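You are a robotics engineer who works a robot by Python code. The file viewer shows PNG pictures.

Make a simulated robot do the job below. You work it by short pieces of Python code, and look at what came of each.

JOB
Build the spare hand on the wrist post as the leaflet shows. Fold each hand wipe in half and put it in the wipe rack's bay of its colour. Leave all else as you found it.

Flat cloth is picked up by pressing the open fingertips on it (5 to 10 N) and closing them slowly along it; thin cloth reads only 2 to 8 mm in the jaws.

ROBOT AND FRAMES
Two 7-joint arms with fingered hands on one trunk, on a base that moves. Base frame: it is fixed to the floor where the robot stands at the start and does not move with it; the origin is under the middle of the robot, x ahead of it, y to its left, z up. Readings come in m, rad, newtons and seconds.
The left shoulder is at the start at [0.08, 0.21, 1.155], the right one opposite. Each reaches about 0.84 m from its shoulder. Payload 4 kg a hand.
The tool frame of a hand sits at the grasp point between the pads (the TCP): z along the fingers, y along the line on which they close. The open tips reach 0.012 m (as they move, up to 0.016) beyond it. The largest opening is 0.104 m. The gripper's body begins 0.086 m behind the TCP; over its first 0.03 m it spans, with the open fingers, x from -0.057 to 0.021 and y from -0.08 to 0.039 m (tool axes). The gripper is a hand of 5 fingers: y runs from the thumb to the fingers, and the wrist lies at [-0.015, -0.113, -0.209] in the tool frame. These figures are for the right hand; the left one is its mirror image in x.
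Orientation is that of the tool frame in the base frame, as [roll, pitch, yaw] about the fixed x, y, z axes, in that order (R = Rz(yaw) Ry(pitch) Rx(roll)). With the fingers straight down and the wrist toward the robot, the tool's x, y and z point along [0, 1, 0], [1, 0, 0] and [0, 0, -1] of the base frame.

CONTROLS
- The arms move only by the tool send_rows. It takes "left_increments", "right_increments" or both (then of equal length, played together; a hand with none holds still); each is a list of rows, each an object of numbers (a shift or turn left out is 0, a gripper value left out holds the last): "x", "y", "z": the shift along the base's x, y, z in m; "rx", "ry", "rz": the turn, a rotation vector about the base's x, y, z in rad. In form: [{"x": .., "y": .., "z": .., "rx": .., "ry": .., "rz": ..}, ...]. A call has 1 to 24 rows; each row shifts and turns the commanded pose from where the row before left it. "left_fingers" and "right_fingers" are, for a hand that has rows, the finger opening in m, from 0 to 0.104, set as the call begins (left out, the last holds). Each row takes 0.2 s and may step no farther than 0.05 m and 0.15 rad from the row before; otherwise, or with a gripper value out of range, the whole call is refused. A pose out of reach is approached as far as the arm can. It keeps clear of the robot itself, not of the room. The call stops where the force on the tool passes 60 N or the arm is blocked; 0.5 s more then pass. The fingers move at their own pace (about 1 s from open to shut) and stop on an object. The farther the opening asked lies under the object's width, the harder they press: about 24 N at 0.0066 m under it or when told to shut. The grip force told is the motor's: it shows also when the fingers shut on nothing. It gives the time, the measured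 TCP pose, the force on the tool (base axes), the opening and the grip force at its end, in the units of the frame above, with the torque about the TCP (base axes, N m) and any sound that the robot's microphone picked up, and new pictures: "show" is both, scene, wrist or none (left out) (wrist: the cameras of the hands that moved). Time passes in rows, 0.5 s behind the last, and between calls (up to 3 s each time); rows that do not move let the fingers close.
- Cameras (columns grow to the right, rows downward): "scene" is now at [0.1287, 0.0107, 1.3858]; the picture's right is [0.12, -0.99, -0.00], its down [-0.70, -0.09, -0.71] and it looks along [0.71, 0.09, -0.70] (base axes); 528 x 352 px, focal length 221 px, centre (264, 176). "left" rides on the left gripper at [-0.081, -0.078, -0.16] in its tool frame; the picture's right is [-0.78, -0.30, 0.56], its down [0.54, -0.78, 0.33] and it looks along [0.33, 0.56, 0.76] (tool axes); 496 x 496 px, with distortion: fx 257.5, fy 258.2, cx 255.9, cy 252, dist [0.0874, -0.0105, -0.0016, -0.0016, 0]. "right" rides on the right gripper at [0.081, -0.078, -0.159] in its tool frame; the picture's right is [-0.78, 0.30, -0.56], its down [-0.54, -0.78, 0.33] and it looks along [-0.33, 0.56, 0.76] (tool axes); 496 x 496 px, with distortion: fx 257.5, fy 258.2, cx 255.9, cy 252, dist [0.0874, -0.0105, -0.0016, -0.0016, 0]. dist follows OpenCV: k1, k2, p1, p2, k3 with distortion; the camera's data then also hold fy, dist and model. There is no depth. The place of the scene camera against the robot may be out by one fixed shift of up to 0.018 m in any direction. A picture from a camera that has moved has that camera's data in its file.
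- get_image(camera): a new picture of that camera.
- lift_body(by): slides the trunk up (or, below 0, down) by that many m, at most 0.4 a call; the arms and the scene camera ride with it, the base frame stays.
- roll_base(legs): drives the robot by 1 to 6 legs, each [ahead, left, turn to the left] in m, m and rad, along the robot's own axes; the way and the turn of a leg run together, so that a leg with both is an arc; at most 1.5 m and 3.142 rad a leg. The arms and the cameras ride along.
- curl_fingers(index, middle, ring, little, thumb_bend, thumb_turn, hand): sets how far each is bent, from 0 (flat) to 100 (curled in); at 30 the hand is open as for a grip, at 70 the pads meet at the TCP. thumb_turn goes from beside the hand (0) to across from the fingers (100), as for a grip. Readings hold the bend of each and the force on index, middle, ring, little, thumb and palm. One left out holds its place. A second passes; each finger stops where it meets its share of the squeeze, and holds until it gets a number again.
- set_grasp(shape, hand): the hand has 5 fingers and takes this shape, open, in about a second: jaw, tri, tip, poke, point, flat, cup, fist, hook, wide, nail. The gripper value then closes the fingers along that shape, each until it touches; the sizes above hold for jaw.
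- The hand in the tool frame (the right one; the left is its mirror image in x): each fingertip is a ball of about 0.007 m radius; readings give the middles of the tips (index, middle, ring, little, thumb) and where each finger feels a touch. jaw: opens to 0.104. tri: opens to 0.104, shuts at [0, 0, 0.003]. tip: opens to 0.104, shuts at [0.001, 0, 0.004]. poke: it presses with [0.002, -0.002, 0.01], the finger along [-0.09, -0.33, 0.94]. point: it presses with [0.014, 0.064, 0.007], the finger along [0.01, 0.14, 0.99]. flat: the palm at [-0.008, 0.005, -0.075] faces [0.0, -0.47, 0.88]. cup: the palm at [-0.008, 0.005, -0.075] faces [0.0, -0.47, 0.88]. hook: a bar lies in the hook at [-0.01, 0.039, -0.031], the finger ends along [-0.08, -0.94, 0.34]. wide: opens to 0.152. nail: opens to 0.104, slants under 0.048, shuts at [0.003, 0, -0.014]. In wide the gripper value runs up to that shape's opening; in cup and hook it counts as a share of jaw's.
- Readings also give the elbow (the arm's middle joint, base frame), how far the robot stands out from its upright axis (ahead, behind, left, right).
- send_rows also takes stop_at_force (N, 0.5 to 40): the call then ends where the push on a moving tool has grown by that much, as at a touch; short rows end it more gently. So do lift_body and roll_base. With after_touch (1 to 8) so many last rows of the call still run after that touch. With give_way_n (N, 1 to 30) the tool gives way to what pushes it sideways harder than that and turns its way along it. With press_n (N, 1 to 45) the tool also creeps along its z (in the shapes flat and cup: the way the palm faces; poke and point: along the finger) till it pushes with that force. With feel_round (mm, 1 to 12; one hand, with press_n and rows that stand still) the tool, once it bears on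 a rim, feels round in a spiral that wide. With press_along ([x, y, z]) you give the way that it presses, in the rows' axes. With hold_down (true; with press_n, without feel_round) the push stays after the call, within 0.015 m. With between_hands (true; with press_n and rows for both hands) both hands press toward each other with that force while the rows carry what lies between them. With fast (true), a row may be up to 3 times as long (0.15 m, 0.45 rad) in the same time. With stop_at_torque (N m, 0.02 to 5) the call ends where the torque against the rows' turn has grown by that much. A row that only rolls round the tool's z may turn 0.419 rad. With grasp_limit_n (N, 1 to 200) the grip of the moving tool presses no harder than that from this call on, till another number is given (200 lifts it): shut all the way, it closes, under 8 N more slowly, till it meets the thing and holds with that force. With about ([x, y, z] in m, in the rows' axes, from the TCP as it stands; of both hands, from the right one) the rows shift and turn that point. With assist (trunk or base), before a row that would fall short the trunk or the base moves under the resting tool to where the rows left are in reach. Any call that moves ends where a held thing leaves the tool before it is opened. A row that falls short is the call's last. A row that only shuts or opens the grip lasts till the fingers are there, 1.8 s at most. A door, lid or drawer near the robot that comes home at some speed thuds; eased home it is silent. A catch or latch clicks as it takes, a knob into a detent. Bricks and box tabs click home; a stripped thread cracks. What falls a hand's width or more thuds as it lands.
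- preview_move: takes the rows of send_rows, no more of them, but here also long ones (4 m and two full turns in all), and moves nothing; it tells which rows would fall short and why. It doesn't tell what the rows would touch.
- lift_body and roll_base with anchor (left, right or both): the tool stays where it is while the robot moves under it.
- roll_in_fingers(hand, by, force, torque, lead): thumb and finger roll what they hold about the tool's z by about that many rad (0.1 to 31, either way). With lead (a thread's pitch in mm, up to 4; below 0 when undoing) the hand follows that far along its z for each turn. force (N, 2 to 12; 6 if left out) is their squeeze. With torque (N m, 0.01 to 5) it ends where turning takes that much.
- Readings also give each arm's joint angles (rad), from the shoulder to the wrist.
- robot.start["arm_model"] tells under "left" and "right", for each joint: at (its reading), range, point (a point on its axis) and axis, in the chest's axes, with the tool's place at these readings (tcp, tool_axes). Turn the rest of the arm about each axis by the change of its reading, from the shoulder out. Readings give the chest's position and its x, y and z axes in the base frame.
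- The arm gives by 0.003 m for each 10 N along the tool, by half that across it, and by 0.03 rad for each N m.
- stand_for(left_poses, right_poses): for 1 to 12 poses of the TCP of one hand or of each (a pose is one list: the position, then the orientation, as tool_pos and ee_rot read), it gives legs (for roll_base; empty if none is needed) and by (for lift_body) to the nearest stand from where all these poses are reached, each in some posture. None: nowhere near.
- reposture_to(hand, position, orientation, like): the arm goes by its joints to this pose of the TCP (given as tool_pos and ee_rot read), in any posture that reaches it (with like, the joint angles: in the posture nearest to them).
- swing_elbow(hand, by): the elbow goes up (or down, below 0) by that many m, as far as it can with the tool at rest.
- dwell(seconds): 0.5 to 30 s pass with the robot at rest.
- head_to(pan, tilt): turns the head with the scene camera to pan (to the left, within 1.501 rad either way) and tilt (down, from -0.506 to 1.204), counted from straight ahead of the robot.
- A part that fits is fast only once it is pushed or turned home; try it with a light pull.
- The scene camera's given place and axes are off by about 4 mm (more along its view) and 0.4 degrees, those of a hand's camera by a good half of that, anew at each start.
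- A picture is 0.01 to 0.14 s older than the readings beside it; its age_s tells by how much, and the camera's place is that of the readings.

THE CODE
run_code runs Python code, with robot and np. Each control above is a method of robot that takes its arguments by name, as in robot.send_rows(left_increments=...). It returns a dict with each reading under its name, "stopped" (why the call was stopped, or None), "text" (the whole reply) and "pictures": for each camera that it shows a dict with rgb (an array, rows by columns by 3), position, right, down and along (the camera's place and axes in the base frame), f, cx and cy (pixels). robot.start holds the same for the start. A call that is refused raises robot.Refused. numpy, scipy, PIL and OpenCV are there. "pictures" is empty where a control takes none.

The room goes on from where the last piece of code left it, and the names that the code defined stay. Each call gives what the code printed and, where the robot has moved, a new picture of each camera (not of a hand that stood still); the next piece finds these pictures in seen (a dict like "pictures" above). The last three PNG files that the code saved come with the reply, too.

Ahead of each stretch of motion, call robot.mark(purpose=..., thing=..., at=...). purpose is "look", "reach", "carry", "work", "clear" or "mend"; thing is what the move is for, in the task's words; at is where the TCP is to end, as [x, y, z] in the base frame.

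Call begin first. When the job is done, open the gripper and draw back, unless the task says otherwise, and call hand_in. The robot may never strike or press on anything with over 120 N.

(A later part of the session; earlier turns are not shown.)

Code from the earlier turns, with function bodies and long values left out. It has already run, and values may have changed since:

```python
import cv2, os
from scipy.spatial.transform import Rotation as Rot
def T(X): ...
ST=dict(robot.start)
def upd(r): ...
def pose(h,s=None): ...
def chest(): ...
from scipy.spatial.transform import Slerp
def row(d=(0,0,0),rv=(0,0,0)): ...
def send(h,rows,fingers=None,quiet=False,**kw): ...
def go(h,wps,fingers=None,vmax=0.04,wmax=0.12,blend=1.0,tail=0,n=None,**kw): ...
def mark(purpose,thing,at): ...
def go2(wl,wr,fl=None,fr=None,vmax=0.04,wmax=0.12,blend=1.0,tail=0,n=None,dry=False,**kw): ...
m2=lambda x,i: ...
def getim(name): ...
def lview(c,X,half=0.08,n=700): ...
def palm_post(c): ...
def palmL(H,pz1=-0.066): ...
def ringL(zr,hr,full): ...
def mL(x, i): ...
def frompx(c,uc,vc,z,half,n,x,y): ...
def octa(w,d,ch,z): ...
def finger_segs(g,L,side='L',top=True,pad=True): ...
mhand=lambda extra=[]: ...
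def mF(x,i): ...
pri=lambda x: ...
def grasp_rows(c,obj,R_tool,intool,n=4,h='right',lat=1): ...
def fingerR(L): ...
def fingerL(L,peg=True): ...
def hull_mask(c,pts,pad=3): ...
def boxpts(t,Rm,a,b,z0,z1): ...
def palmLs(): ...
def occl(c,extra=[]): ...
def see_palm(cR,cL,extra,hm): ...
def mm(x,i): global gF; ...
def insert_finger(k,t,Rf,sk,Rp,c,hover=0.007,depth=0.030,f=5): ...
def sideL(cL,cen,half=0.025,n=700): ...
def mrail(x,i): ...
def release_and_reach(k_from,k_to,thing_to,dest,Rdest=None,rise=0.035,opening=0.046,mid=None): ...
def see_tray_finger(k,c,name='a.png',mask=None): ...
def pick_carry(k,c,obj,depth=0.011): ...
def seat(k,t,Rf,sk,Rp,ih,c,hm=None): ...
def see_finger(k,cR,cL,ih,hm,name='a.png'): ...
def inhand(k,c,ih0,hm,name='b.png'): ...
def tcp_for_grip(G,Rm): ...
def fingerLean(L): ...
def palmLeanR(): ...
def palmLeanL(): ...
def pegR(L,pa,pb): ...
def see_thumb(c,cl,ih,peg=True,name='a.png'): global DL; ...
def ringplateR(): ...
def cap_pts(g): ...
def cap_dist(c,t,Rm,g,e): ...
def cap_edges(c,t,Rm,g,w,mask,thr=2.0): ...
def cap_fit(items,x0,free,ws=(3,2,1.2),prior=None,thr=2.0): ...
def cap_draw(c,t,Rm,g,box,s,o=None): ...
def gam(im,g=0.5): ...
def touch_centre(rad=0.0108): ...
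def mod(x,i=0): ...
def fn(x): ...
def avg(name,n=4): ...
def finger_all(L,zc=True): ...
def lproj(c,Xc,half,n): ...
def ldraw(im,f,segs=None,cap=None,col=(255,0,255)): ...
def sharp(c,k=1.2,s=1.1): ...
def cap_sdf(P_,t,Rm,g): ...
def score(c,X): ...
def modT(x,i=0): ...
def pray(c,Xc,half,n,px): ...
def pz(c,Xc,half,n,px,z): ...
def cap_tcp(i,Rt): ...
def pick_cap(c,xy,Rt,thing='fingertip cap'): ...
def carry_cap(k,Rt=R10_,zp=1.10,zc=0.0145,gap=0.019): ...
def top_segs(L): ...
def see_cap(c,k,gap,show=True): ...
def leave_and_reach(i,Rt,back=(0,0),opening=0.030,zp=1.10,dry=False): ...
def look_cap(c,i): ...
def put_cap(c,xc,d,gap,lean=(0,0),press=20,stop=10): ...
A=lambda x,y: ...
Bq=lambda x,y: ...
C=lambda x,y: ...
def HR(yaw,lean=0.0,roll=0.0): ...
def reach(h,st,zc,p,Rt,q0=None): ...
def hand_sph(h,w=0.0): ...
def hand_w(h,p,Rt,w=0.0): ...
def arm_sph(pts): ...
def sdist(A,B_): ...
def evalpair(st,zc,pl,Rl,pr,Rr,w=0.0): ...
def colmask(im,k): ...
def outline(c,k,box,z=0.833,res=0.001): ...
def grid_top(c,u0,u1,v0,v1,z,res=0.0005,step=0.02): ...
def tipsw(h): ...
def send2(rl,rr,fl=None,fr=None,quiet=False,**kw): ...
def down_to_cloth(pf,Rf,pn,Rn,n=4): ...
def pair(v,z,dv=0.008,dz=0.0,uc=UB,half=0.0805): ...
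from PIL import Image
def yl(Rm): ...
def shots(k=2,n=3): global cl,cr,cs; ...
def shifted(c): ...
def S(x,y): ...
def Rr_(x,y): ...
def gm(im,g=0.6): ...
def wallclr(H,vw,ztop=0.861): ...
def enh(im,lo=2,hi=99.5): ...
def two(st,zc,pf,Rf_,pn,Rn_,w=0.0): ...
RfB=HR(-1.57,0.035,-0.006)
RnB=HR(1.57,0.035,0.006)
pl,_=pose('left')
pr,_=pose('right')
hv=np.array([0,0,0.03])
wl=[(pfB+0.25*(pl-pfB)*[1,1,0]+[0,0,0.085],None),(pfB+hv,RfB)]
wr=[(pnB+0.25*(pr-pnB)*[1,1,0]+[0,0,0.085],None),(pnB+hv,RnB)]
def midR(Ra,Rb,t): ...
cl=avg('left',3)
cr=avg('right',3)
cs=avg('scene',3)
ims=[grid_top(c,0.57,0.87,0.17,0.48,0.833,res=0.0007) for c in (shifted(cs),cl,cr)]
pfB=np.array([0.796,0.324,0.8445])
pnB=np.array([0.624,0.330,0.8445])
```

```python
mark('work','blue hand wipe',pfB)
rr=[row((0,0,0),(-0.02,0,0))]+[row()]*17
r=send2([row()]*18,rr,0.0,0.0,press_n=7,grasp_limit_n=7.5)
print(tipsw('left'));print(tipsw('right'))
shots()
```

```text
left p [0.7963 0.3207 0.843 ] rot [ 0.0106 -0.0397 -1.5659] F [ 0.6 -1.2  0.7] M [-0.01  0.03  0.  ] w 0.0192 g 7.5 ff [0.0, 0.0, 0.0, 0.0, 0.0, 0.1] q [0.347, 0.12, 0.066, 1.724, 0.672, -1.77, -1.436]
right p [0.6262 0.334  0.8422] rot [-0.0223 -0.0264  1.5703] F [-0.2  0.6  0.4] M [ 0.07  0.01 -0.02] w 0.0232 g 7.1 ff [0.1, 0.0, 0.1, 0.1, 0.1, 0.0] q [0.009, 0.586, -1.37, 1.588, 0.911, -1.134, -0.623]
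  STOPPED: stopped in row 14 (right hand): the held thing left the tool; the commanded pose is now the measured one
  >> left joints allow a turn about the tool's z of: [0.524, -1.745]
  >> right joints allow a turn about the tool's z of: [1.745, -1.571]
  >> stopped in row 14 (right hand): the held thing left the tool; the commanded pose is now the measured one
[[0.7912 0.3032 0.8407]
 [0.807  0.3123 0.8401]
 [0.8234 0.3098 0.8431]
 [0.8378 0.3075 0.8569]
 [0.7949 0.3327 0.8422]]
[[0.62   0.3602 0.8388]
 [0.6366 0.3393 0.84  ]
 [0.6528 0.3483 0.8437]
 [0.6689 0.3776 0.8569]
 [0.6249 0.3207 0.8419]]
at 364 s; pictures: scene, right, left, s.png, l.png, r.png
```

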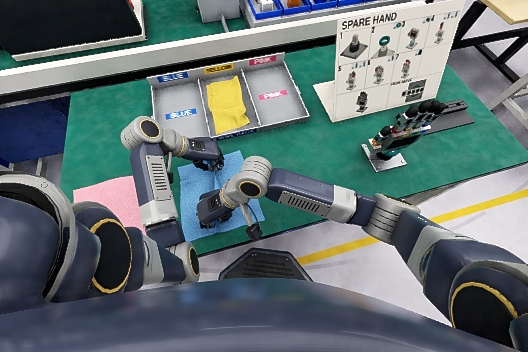

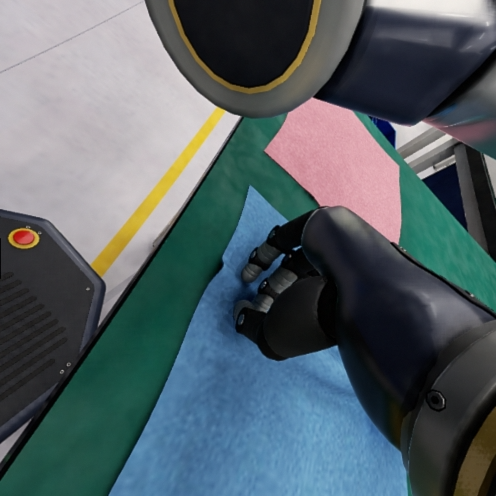

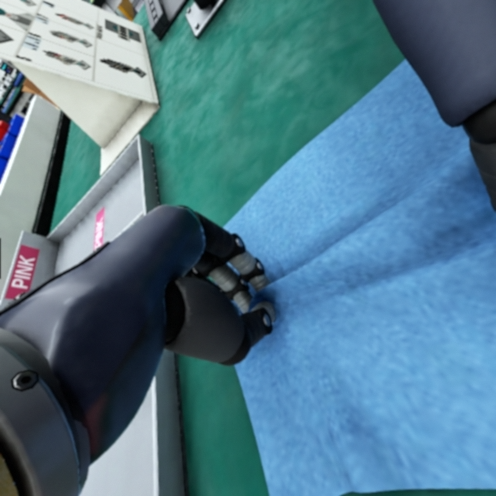

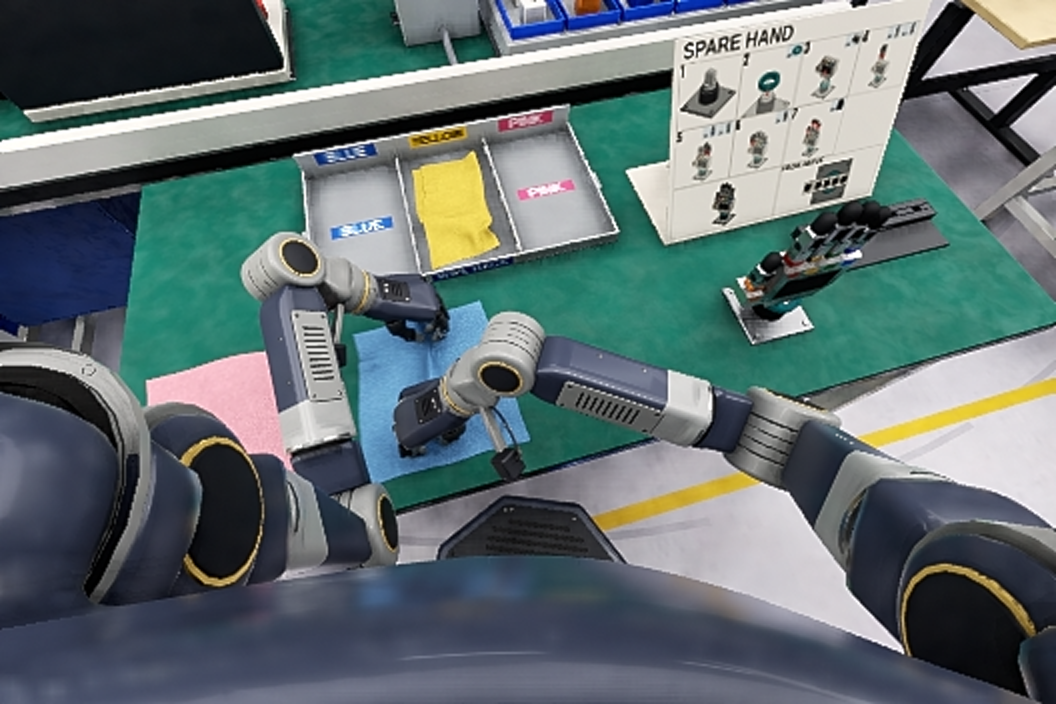

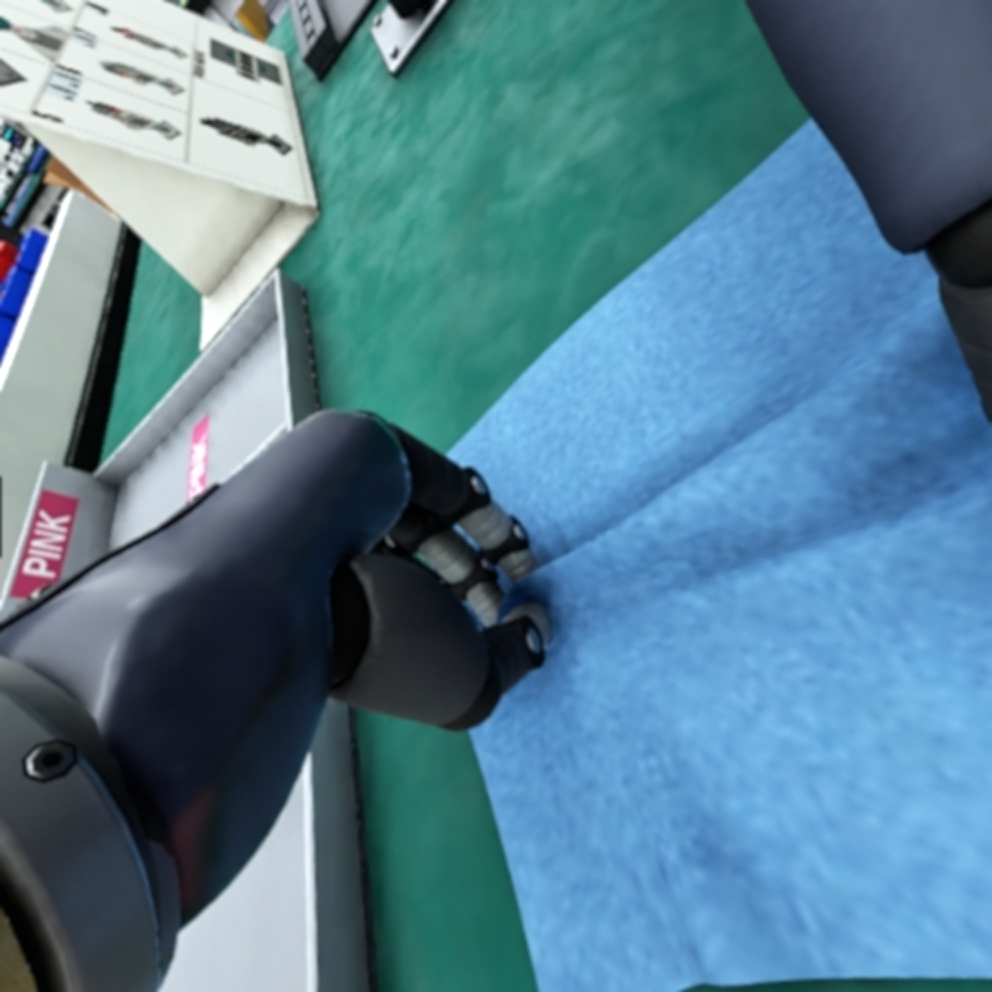

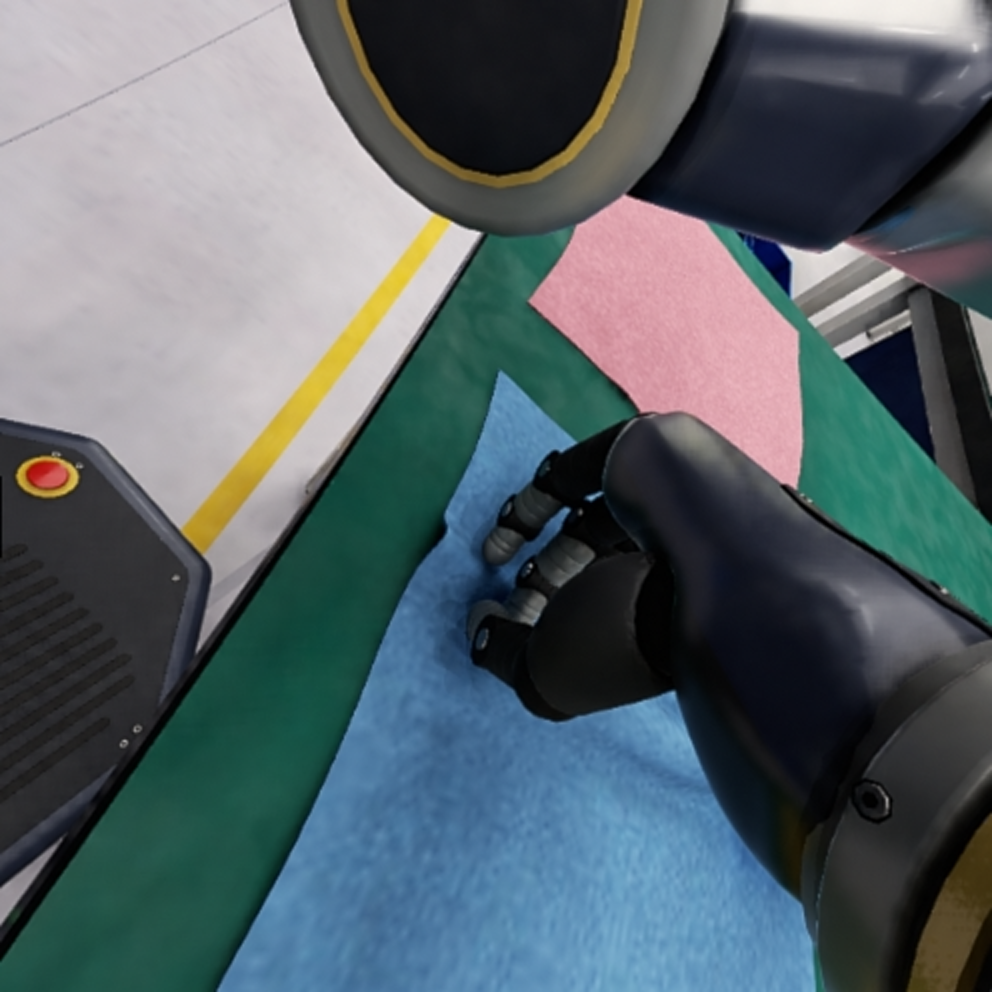

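```python
ims=[grid_top(c,0.57,0.87,0.17,0.48,0.833,res=0.0007) for c in (shifted(cs),cl,cr)]
Image.fromarray(np.concatenate(ims,1)).save('t.png')
cr=avg('right',6);cl=avg('left',4)
Image.fromarray(gm(cv2.resize(cr['rgb'][220:380,180:340],None,fx=6,fy=6,interpolation=cv2.INTER_CUBIC),0.7)).save('r.png')
Image.fromarray(gm(cv2.resize(cl['rgb'][220:380,190:350],None,fx=6,fy=6,interpolation=cv2.INTER_CUBIC),0.9)).save('l.png')
print(r['text'])
```

```text
clock: 362.7
left_tool_pos: [0.7342, 0.4449, 0.843]
left_ee_rot: [3.123, -0.032, 0.167]
left_contact_force: [0.8, -1.1, 0.7]
left_mean force: [0.2, -1.31, 6.94]
left_moment: [-0.02, 0.03, 0.0]
left_gripper_width: 0.0192
left_gripper_force: 7.5
left_shape: jaw
left_bend: [63.0, 70.0, 67.0, 67.0, 62.0, 100.0]
left_finger forces: [0.0, 0.0, 0.0, 0.0, 0.0, 0.1]
left_fingertips: [[-0.0053, 0.0174, 0.0025], [0.0105, 0.0083, 0.0034], [0.027, 0.011, 0.001], [0.0418, 0.0136, -0.0123], [-0.0014, -0.0121, 0.0005]]
left_joint angles: [0.347, 0.12, 0.066, 1.724, 0.672, -1.77, -1.436]
left_elbow: [0.4421, 0.5075, 0.9479]
right_tool_pos: [0.5641, 0.4306, 0.8422]
right_ee_rot: [3.139, 0.031, -2.98]
right_contact_force: [-0.3, 0.6, 0.4]
right_mean force: [-0.39, 0.96, 6.67]
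right_moment: [0.07, 0.02, -0.02]
right_gripper_width: 0.0232
right_gripper_force: 7.1
right_shape: jaw
right_bend: [56.0, 71.0, 65.0, 44.0, 62.0, 100.0]
right_finger forces: [0.1, 0.0, 0.1, 0.1, 0.1, 0.0]
right_fingertips: [[0.0063, 0.0262, 0.0033], [-0.0104, 0.0053, 0.0025], [-0.0267, 0.0143, -0.0006], [-0.0432, 0.0437, -0.0133], [0.0013, -0.0133, 0.0002]]
right_joint angles: [0.009, 0.586, -1.37, 1.588, 0.911, -1.134, -0.623]
right_elbow: [0.4859, 0.0402, 0.9988]
left joints allow a turn about the tool's z of: [0.524, -1.745]
right joints allow a turn about the tool's z of: [1.745, -1.571]
trunk travel left (down, up): [-0.625, 0.215]
robot x, y, heading: [0.3013, 0.3248, -0.228]
stands out: [0.459, 0.27, 0.387, 0.285]
chest position: [0.3039, 0.3228, 1.2503]
chest axes: [[0.9738, -0.2272, -0.0018], [0.2272, 0.9738, -0.0009], [0.0019, 0.0004, 1.0]]
head pan, tilt: [0.122, 1.131]
stopped in row 14 (right hand): the held thing left the tool; the commanded pose is now the measured one
at 364 s; pictures: t.png, r.png, l.png
```

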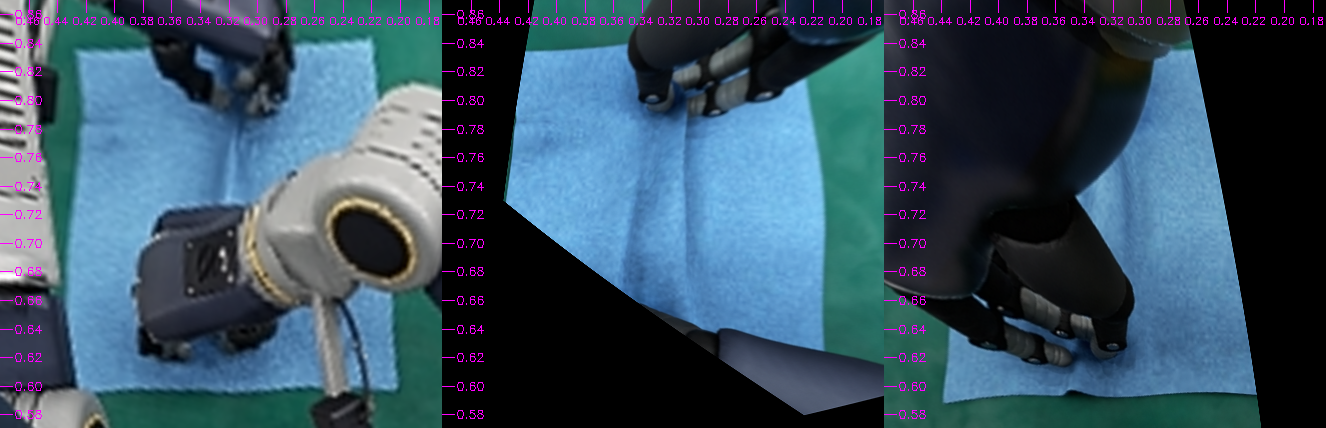

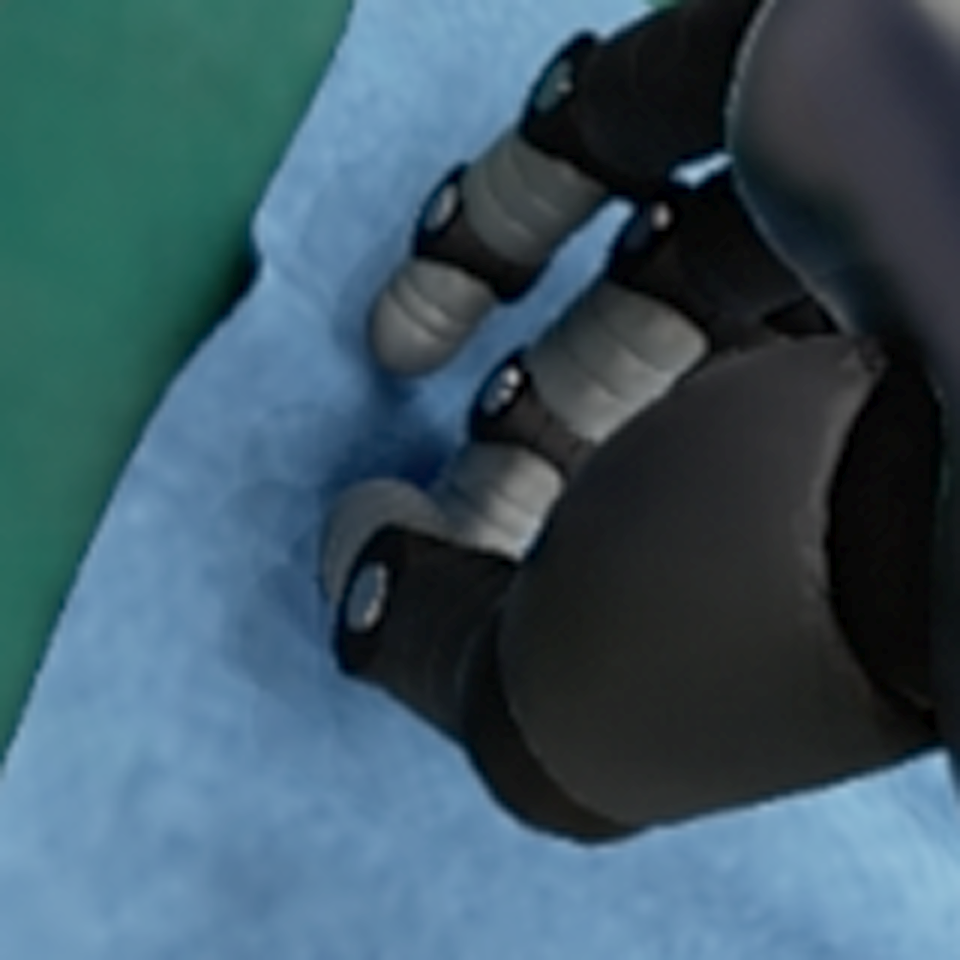

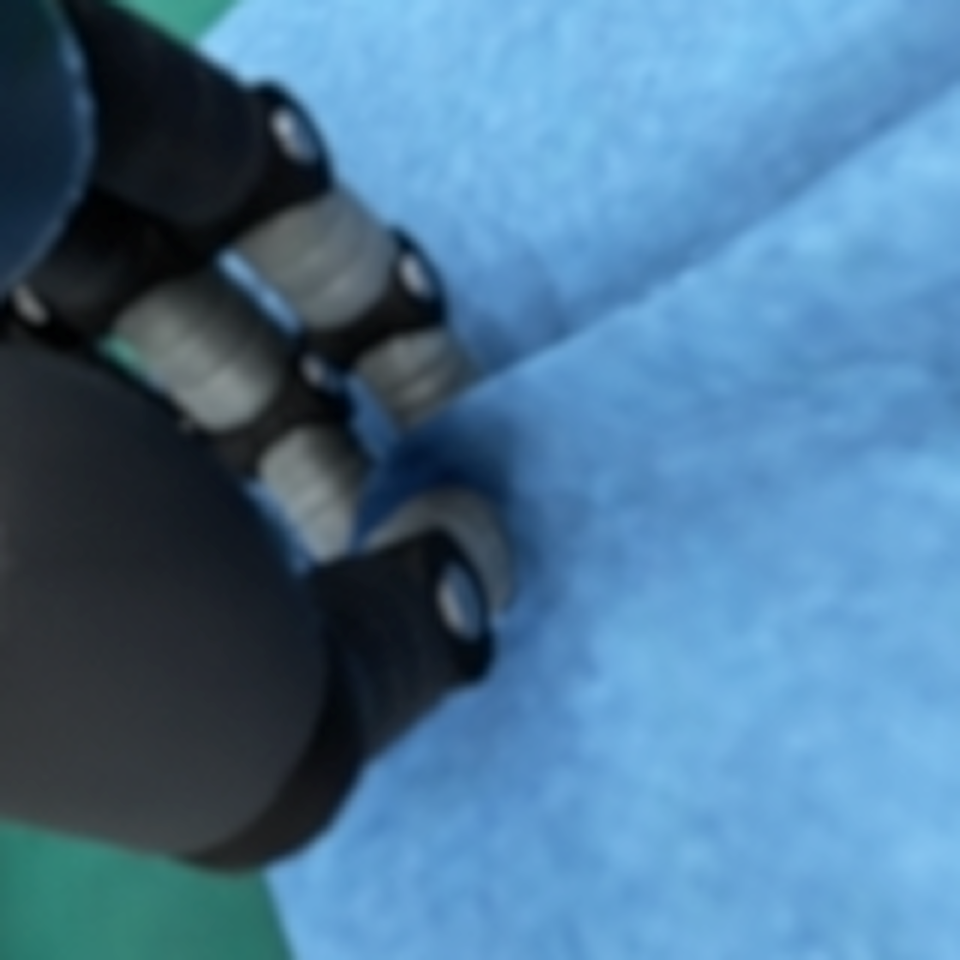

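```python
r=send('left',[row()]*5,0.0,press_n=6,grasp_limit_n=22)
print(tipsw('left'))
print('right orientation',yl(pose('right')[1]))
mark('mend','blue hand wipe',[0.624,0.321,0.843])
pr,Rr=pose('right')
RnB=HR(1.57,0.035,0.004)
r=send('right',[row((0,0,0.008))],quiet=True)
r=go('right',[([0.622,0.322,0.852],RnB)],fingers=0.055,n=3,grasp_limit_n=22)
cl=avg('left',3);cr=avg('right',3);cs=avg('scene',4)
ims=[grid_top(c,0.57,0.87,0.17,0.48,0.833,res=0.0007) for c in (shifted(cs),cl,cr)]
Image.fromarray(np.concatenate(ims,1)).save('t.png')
Image.fromarray(gm(cv2.resize(cr['rgb'][220:400,160:340],None,fx=5,fy=5,interpolation=cv2.INTER_CUBIC),0.7)).save('r.png')
Image.fromarray(gm(cv2.resize(cl['rgb'][150:400,190:496],None,fx=3.5,fy=3.5,interpolation=cv2.INTER_CUBIC),1.1)).save('l.png')
```

```text
left p [0.7972 0.3199 0.8431] rot [ 0.0137 -0.0413 -1.5689] F [-0.4  0.1  1. ] M [-0.01 -0.01 -0.02] w 0.0017 g 22.1 ff [0.0, 0.1, 0.1, 0.0, 0.1, 0.0] q [0.347, 0.122, 0.065, 1.726, 0.672, -1.772, -1.435]
  STOPPED: stopped in row 2 (right hand): the held thing left the tool; the commanded pose is now the measured one
  >> left joints allow a turn about the tool's z of: [0.524, -1.745]
  >> stopped in row 2 (right hand): the held thing left the tool; the commanded pose is now the measured one
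[[0.792  0.3103 0.8404]
 [0.8102 0.3171 0.8403]
 [0.8241 0.319  0.8431]
 [0.8396 0.3167 0.8573]
 [0.7958 0.3247 0.8425]]
right orientation [1.57  0.031 0.003]
right p [0.6213 0.3213 0.8538] rot [-0.0255 -0.0264  1.5702] F [ 0.6 -0.6  0.2] M [ 0.02 -0.02  0.01] w 0.0539 g 0.0 ff [0.0, 0.0, 0.0, 0.0, 0.0, 0.0] q [0.063, 0.578, -1.384, 1.648, 0.908, -1.18, -0.621]
  >> right joints allow a turn about the tool's z of: [1.92, -1.745]
at 367 s; pictures: scene, right, left, t.png, r.png, l.png
```

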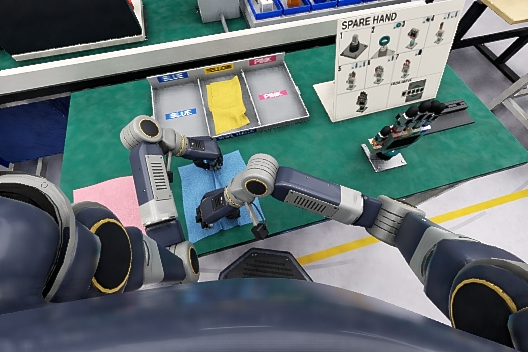

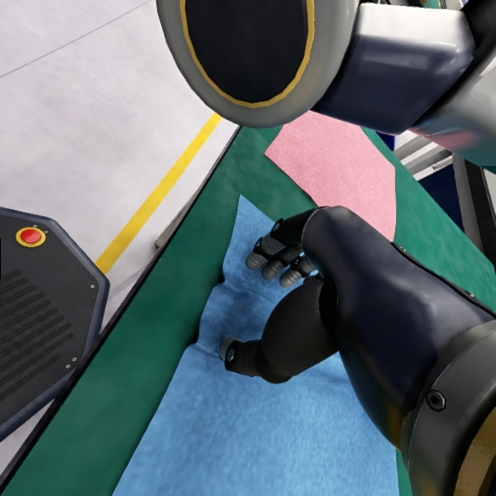

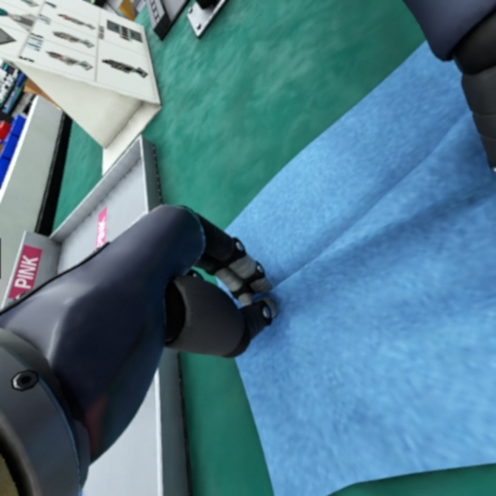

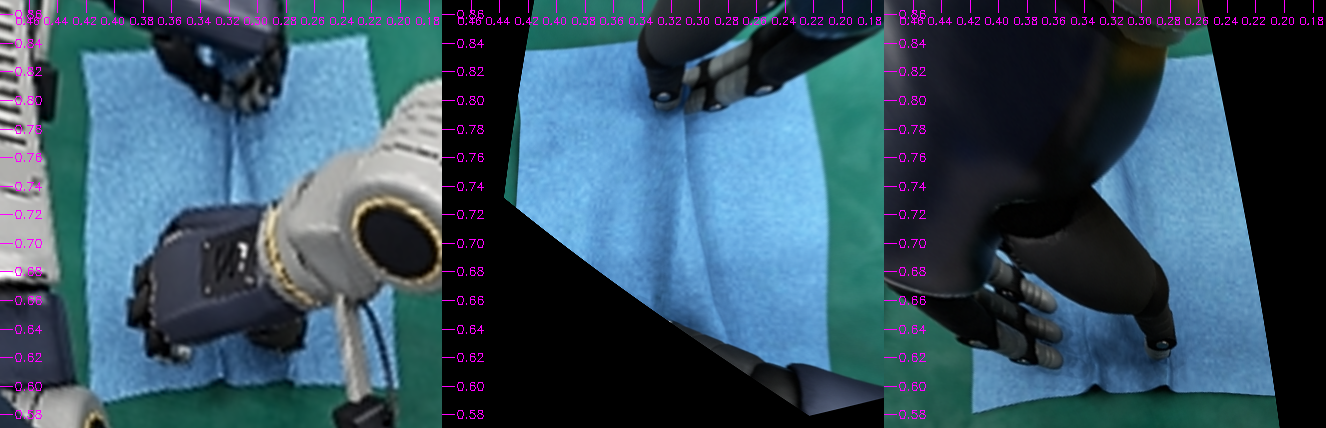

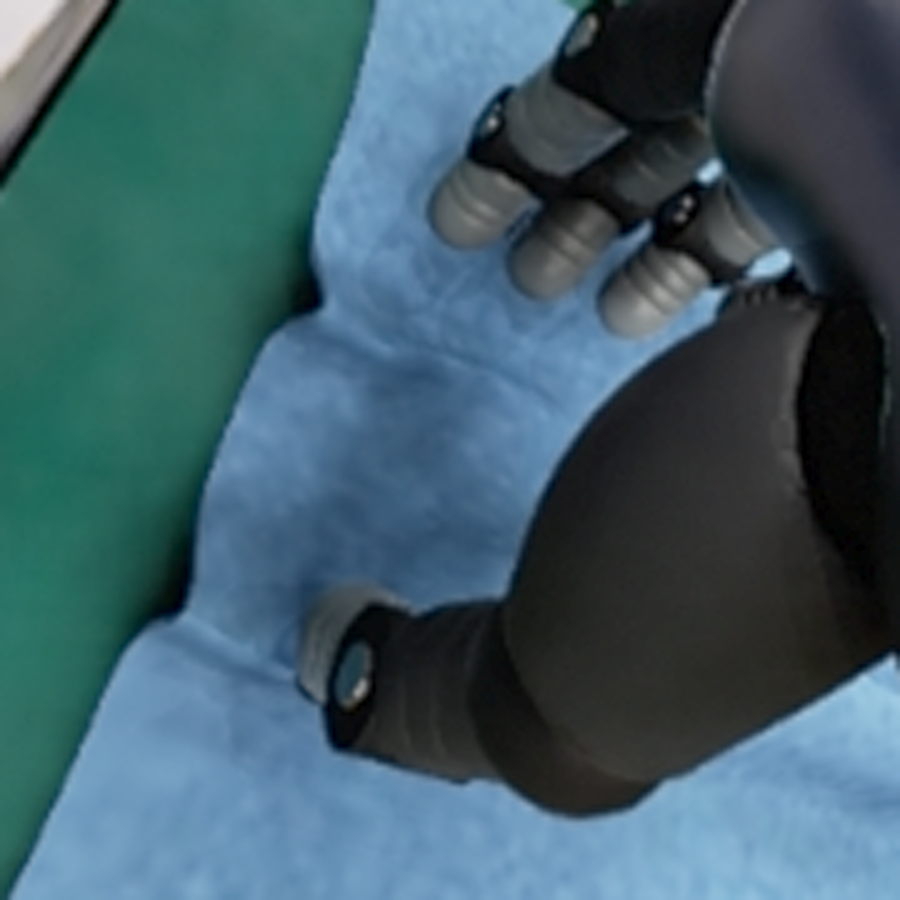

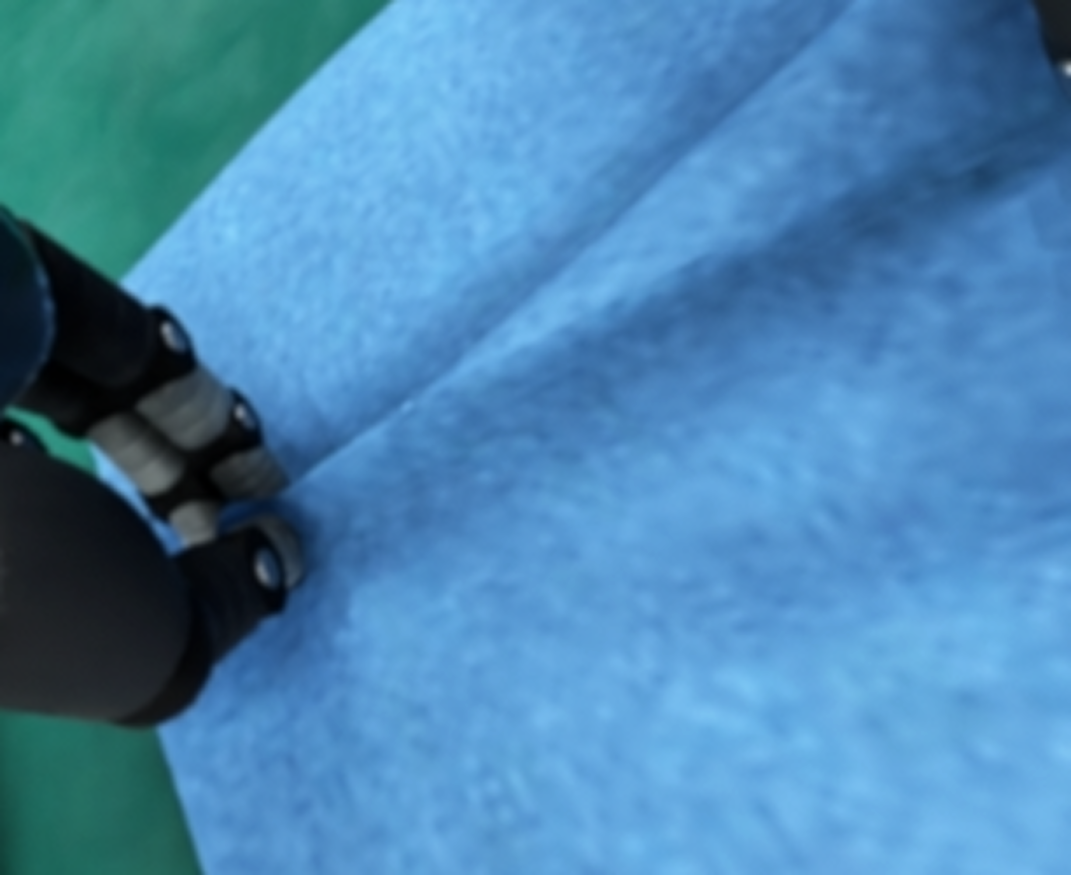

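```python
RnS=HR(1.57,0.035,-0.05)
r=go('right',[([0.622,0.329,0.8445],RnS)],n=2,quiet=True)
r=send('right',[row()]*3+[row((0,d,0)) for d in (0.004,0.007,0.008,0.007,0.004)],press_n=4)
cl=avg('left',3);cr=avg('right',3);cs=avg('scene',4)
def cloth_views(box=(0.57,0.87,0.17,0.48)):
    global cl,cr,cs
    cl=avg('left',3);cr=avg('right',3);cs=avg('scene',4)
    ims=[grid_top(c,*box,0.833,res=0.0007) for c in (shifted(cs),cl,cr)]
    Image.fromarray(np.concatenate(ims,1)).save('t.png')
    Image.fromarray(gm(cv2.resize(cr['rgb'][220:400,160:340],None,fx=5,fy=5,interpolation=cv2.INTER_CUBIC),0.7)).save('r.png')
    Image.fromarray(gm(cv2.resize(cl['rgb'][150:400,190:496],None,fx=3.5,fy=3.5,interpolation=cv2.INTER_CUBIC),1.1)).save('l.png')
cloth_views();print(tipsw('right'))
```

```text
right p [0.6231 0.3604 0.8452] rot [-0.0602  0.0051  1.5722] F [ 0.  -2.2  3.5] M [ 0.09  0.01 -0.01] w 0.0553 g 0.0 ff [0.0, 0.0, 0.0, 0.0, 0.0, 0.0] q [-0.159, 0.641, -1.319, 1.534, 0.873, -1.138, -0.513]
  >> right joints allow a turn about the tool's z of: [1.396, -1.222]
[[0.6183 0.3963 0.8388]
 [0.6338 0.3947 0.8405]
 [0.6507 0.396  0.8445]
 [0.6654 0.3976 0.8573]
 [0.6235 0.3251 0.8446]]
at 370 s; pictures: scene, right, t.png, r.png, l.png
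```

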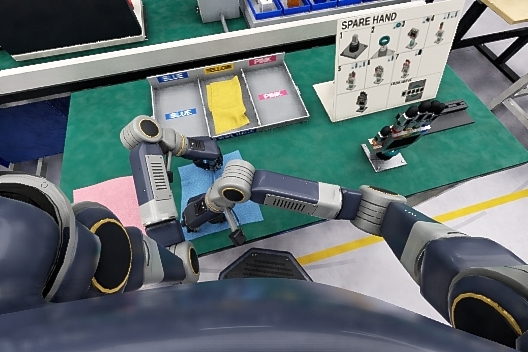

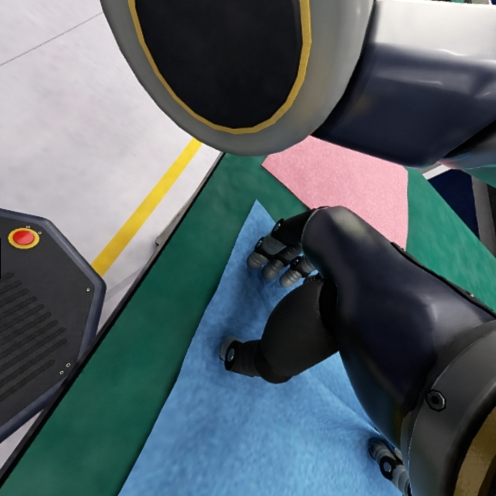

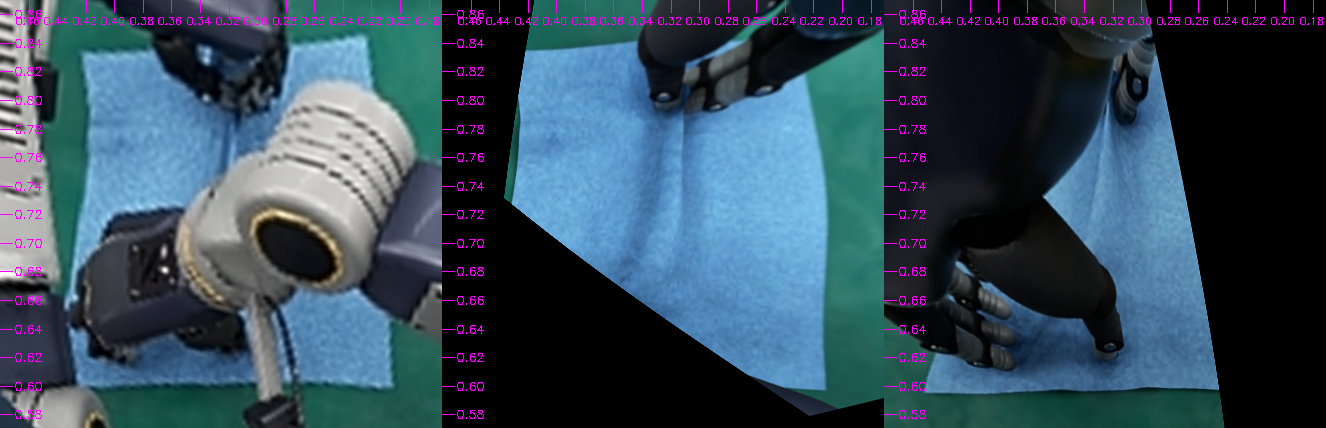

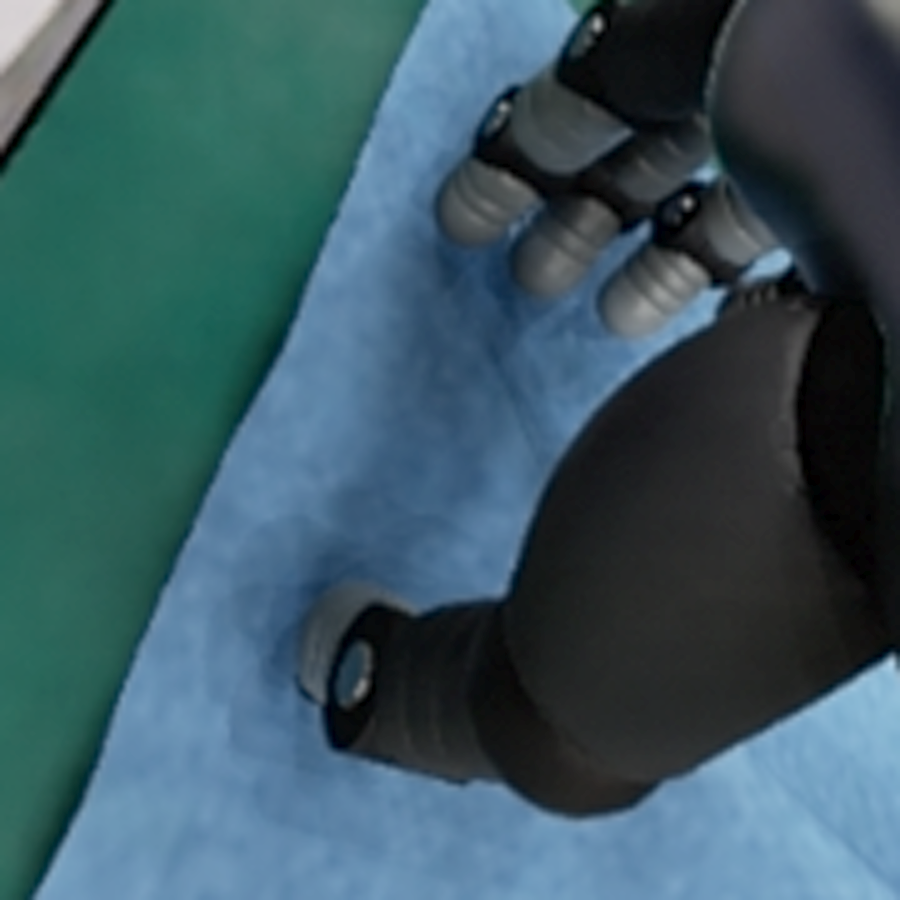

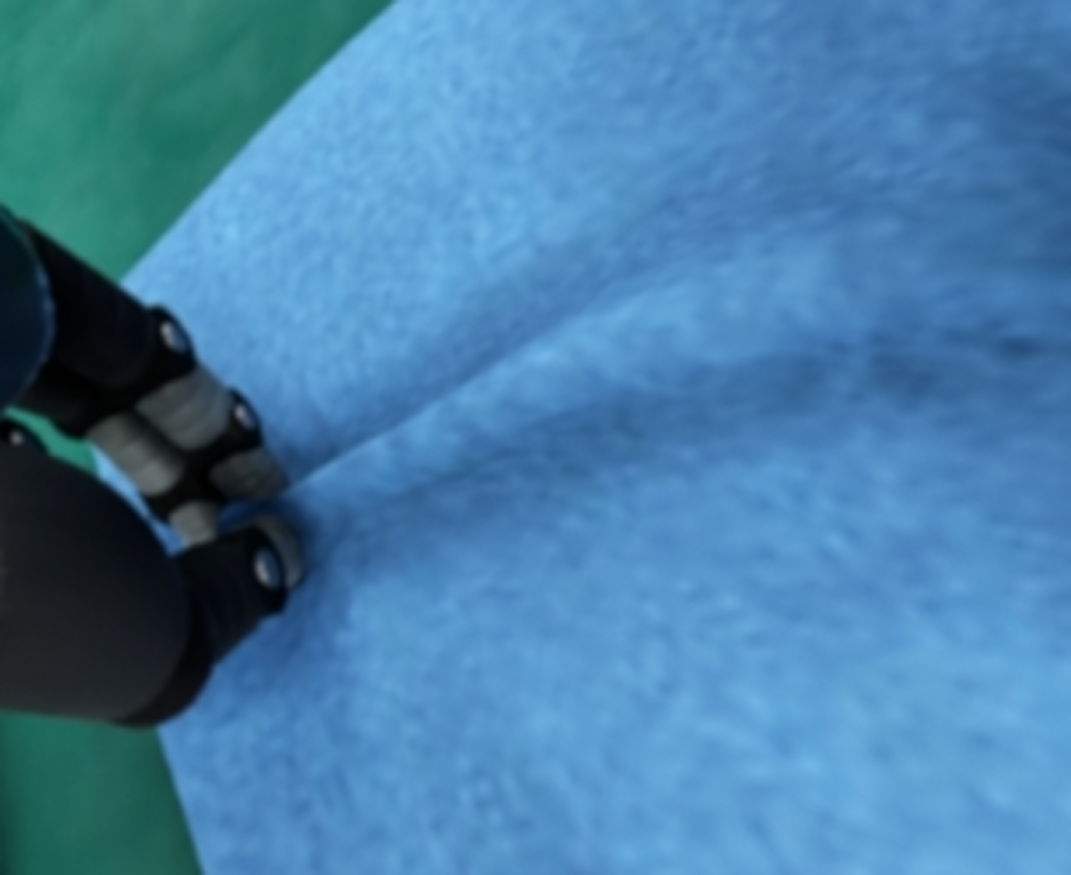

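```python
RnB=HR(1.57,0.035,0.012)
mark('reach','blue hand wipe',[0.624,0.330,0.843])
r=send('right',[row((0,-0.002,0.008))],quiet=True)
r=go('right',[([0.624,0.335,0.853],RnB),([0.624,0.330,0.8445],RnB)],fingers=0.036,n=5,blend=0.5,quiet=True)
r=send('right',[row()]*5,press_n=8)
print(tipsw('right'),yl(pose('right')[1]),T(ST['right_mean force']))
```

```text
right p [0.6246 0.33   0.842 ] rot [-0.0231 -0.0382  1.5703] F [-0.5  0.4  9.2] M [-0.21  0.04  0.03] w 0.0369 g 0.0 ff [0.0, 0.0, 0.0, 0.0, 0.2, 0.0] q [0.035, 0.559, -1.367, 1.604, 0.897, -1.145, -0.649]
  >> right joints allow a turn about the tool's z of: [1.745, -1.745]
[[0.6184 0.3552 0.8382]
 [0.6357 0.3547 0.839 ]
 [0.6529 0.356  0.8431]
 [0.6674 0.3558 0.8563]
 [0.6249 0.3046 0.8383]] [1.571 0.039 0.01 ] [-0.6623 -0.5808  6.45  ]
at 373 s; pictures: scene, right
```

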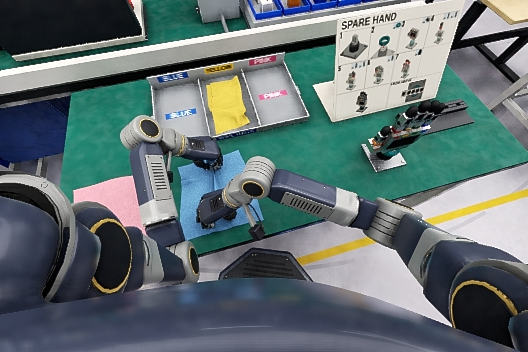

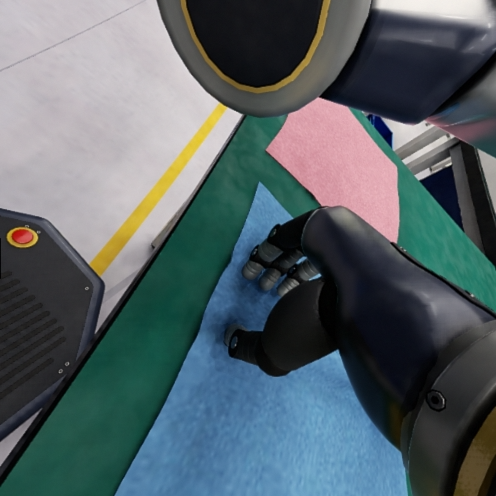

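```python
r=send('right',[row((0,0,0),(-0.03,0,0))]+[row()]*3,press_n=7)
print(tipsw('right'),yl(pose('right')[1]),T(ST['right_mean force']))
```

```text
right p [0.6241 0.3302 0.8432] rot [-0.0389 -0.0224  1.5729] F [-1.3  0.6  8.1] M [0.19 0.07 0.01] w 0.0363 g 0.1 ff [2.5, 0.0, 0.0, 0.0, 0.0, 0.0] q [0.01, 0.572, -1.361, 1.6, 0.888, -1.157, -0.625]
  >> right_touch: [[0.0095, 0.0246, 0.0124], -, -, -, -]
  >> right joints allow a turn about the tool's z of: [1.745, -1.571]
[[0.6179 0.3541 0.8385]
 [0.6352 0.3548 0.8397]
 [0.6524 0.3562 0.8437]
 [0.6669 0.3564 0.857 ]
 [0.6245 0.3047 0.84  ]] [ 1.573  0.039 -0.01 ] [-0.892   0.3079  6.67  ]
at 375 s; pictures: scene
```

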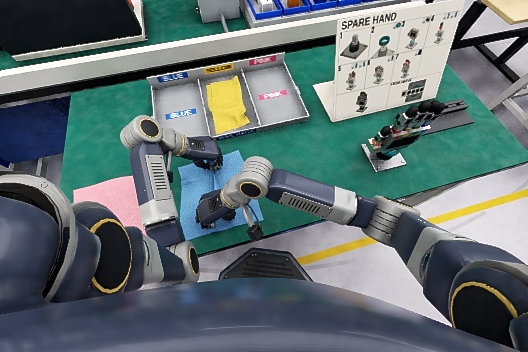

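```python
r=send('right',[row((0,0,0),(0.014,0,0))]+[row()]*2,press_n=8.5)
print(tipsw('right'),yl(pose('right')[1]),T(ST['right_mean force']))
```

```text
right p [0.6238 0.3312 0.8428] rot [-0.0327 -0.0271  1.5721] F [-0.9 -1.3  9.6] M [0.03 0.04 0.06] w 0.0346 g 0.1 ff [1.9, 0.1, 0.0, 0.0, 0.0, 0.0] q [0.019, 0.567, -1.361, 1.6, 0.894, -1.154, -0.635]
  >> right_touch: [[0.0082, 0.026, 0.0121], -, -, -, -]
  >> right joints allow a turn about the tool's z of: [1.745, -1.571]
[[0.6189 0.3548 0.838 ]
 [0.6349 0.3559 0.8394]
 [0.652  0.3573 0.8435]
 [0.6666 0.3573 0.8567]
 [0.6242 0.3058 0.8394]] [ 1.572  0.038 -0.004] [-0.64   -0.3818  8.12  ]
at 376 s; pictures: scene
```

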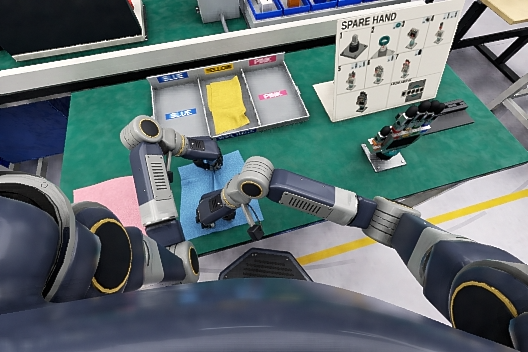

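```python
mark('work','blue hand wipe',[0.624,0.330,0.843])
r=send('right',[row((0,0,0),(0.006,0,0)),row((0,0,0),(0.003,0,0)),row((0,0,0),(0.003,0,0))]+[row()]*8,0.0,press_n=8,grasp_limit_n=7.9)
print(tipsw('right'),yl(pose('right')[1]))
cloth_views()
```

```text
right p [0.6243 0.3308 0.8421] rot [-0.0215 -0.0398  1.5744] F [-0.   2.9  7.6] M [ 0.11  0.06 -0.02] w 0.0042 g 7.9 ff [0.2, 0.0, 0.0, 0.0, 0.1, 0.1] q [0.031, 0.557, -1.363, 1.6, 0.899, -1.141, -0.654]
  >> right joints allow a turn about the tool's z of: [1.745, -1.745]
[[0.6186 0.3377 0.8386]
 [0.6359 0.3306 0.8392]
 [0.6524 0.3308 0.8421]
 [0.6667 0.3326 0.8556]
 [0.623  0.3218 0.8415]] [1.575 0.039 0.012]
at 378 s; pictures: scene, right, t.png, r.png, l.png
```

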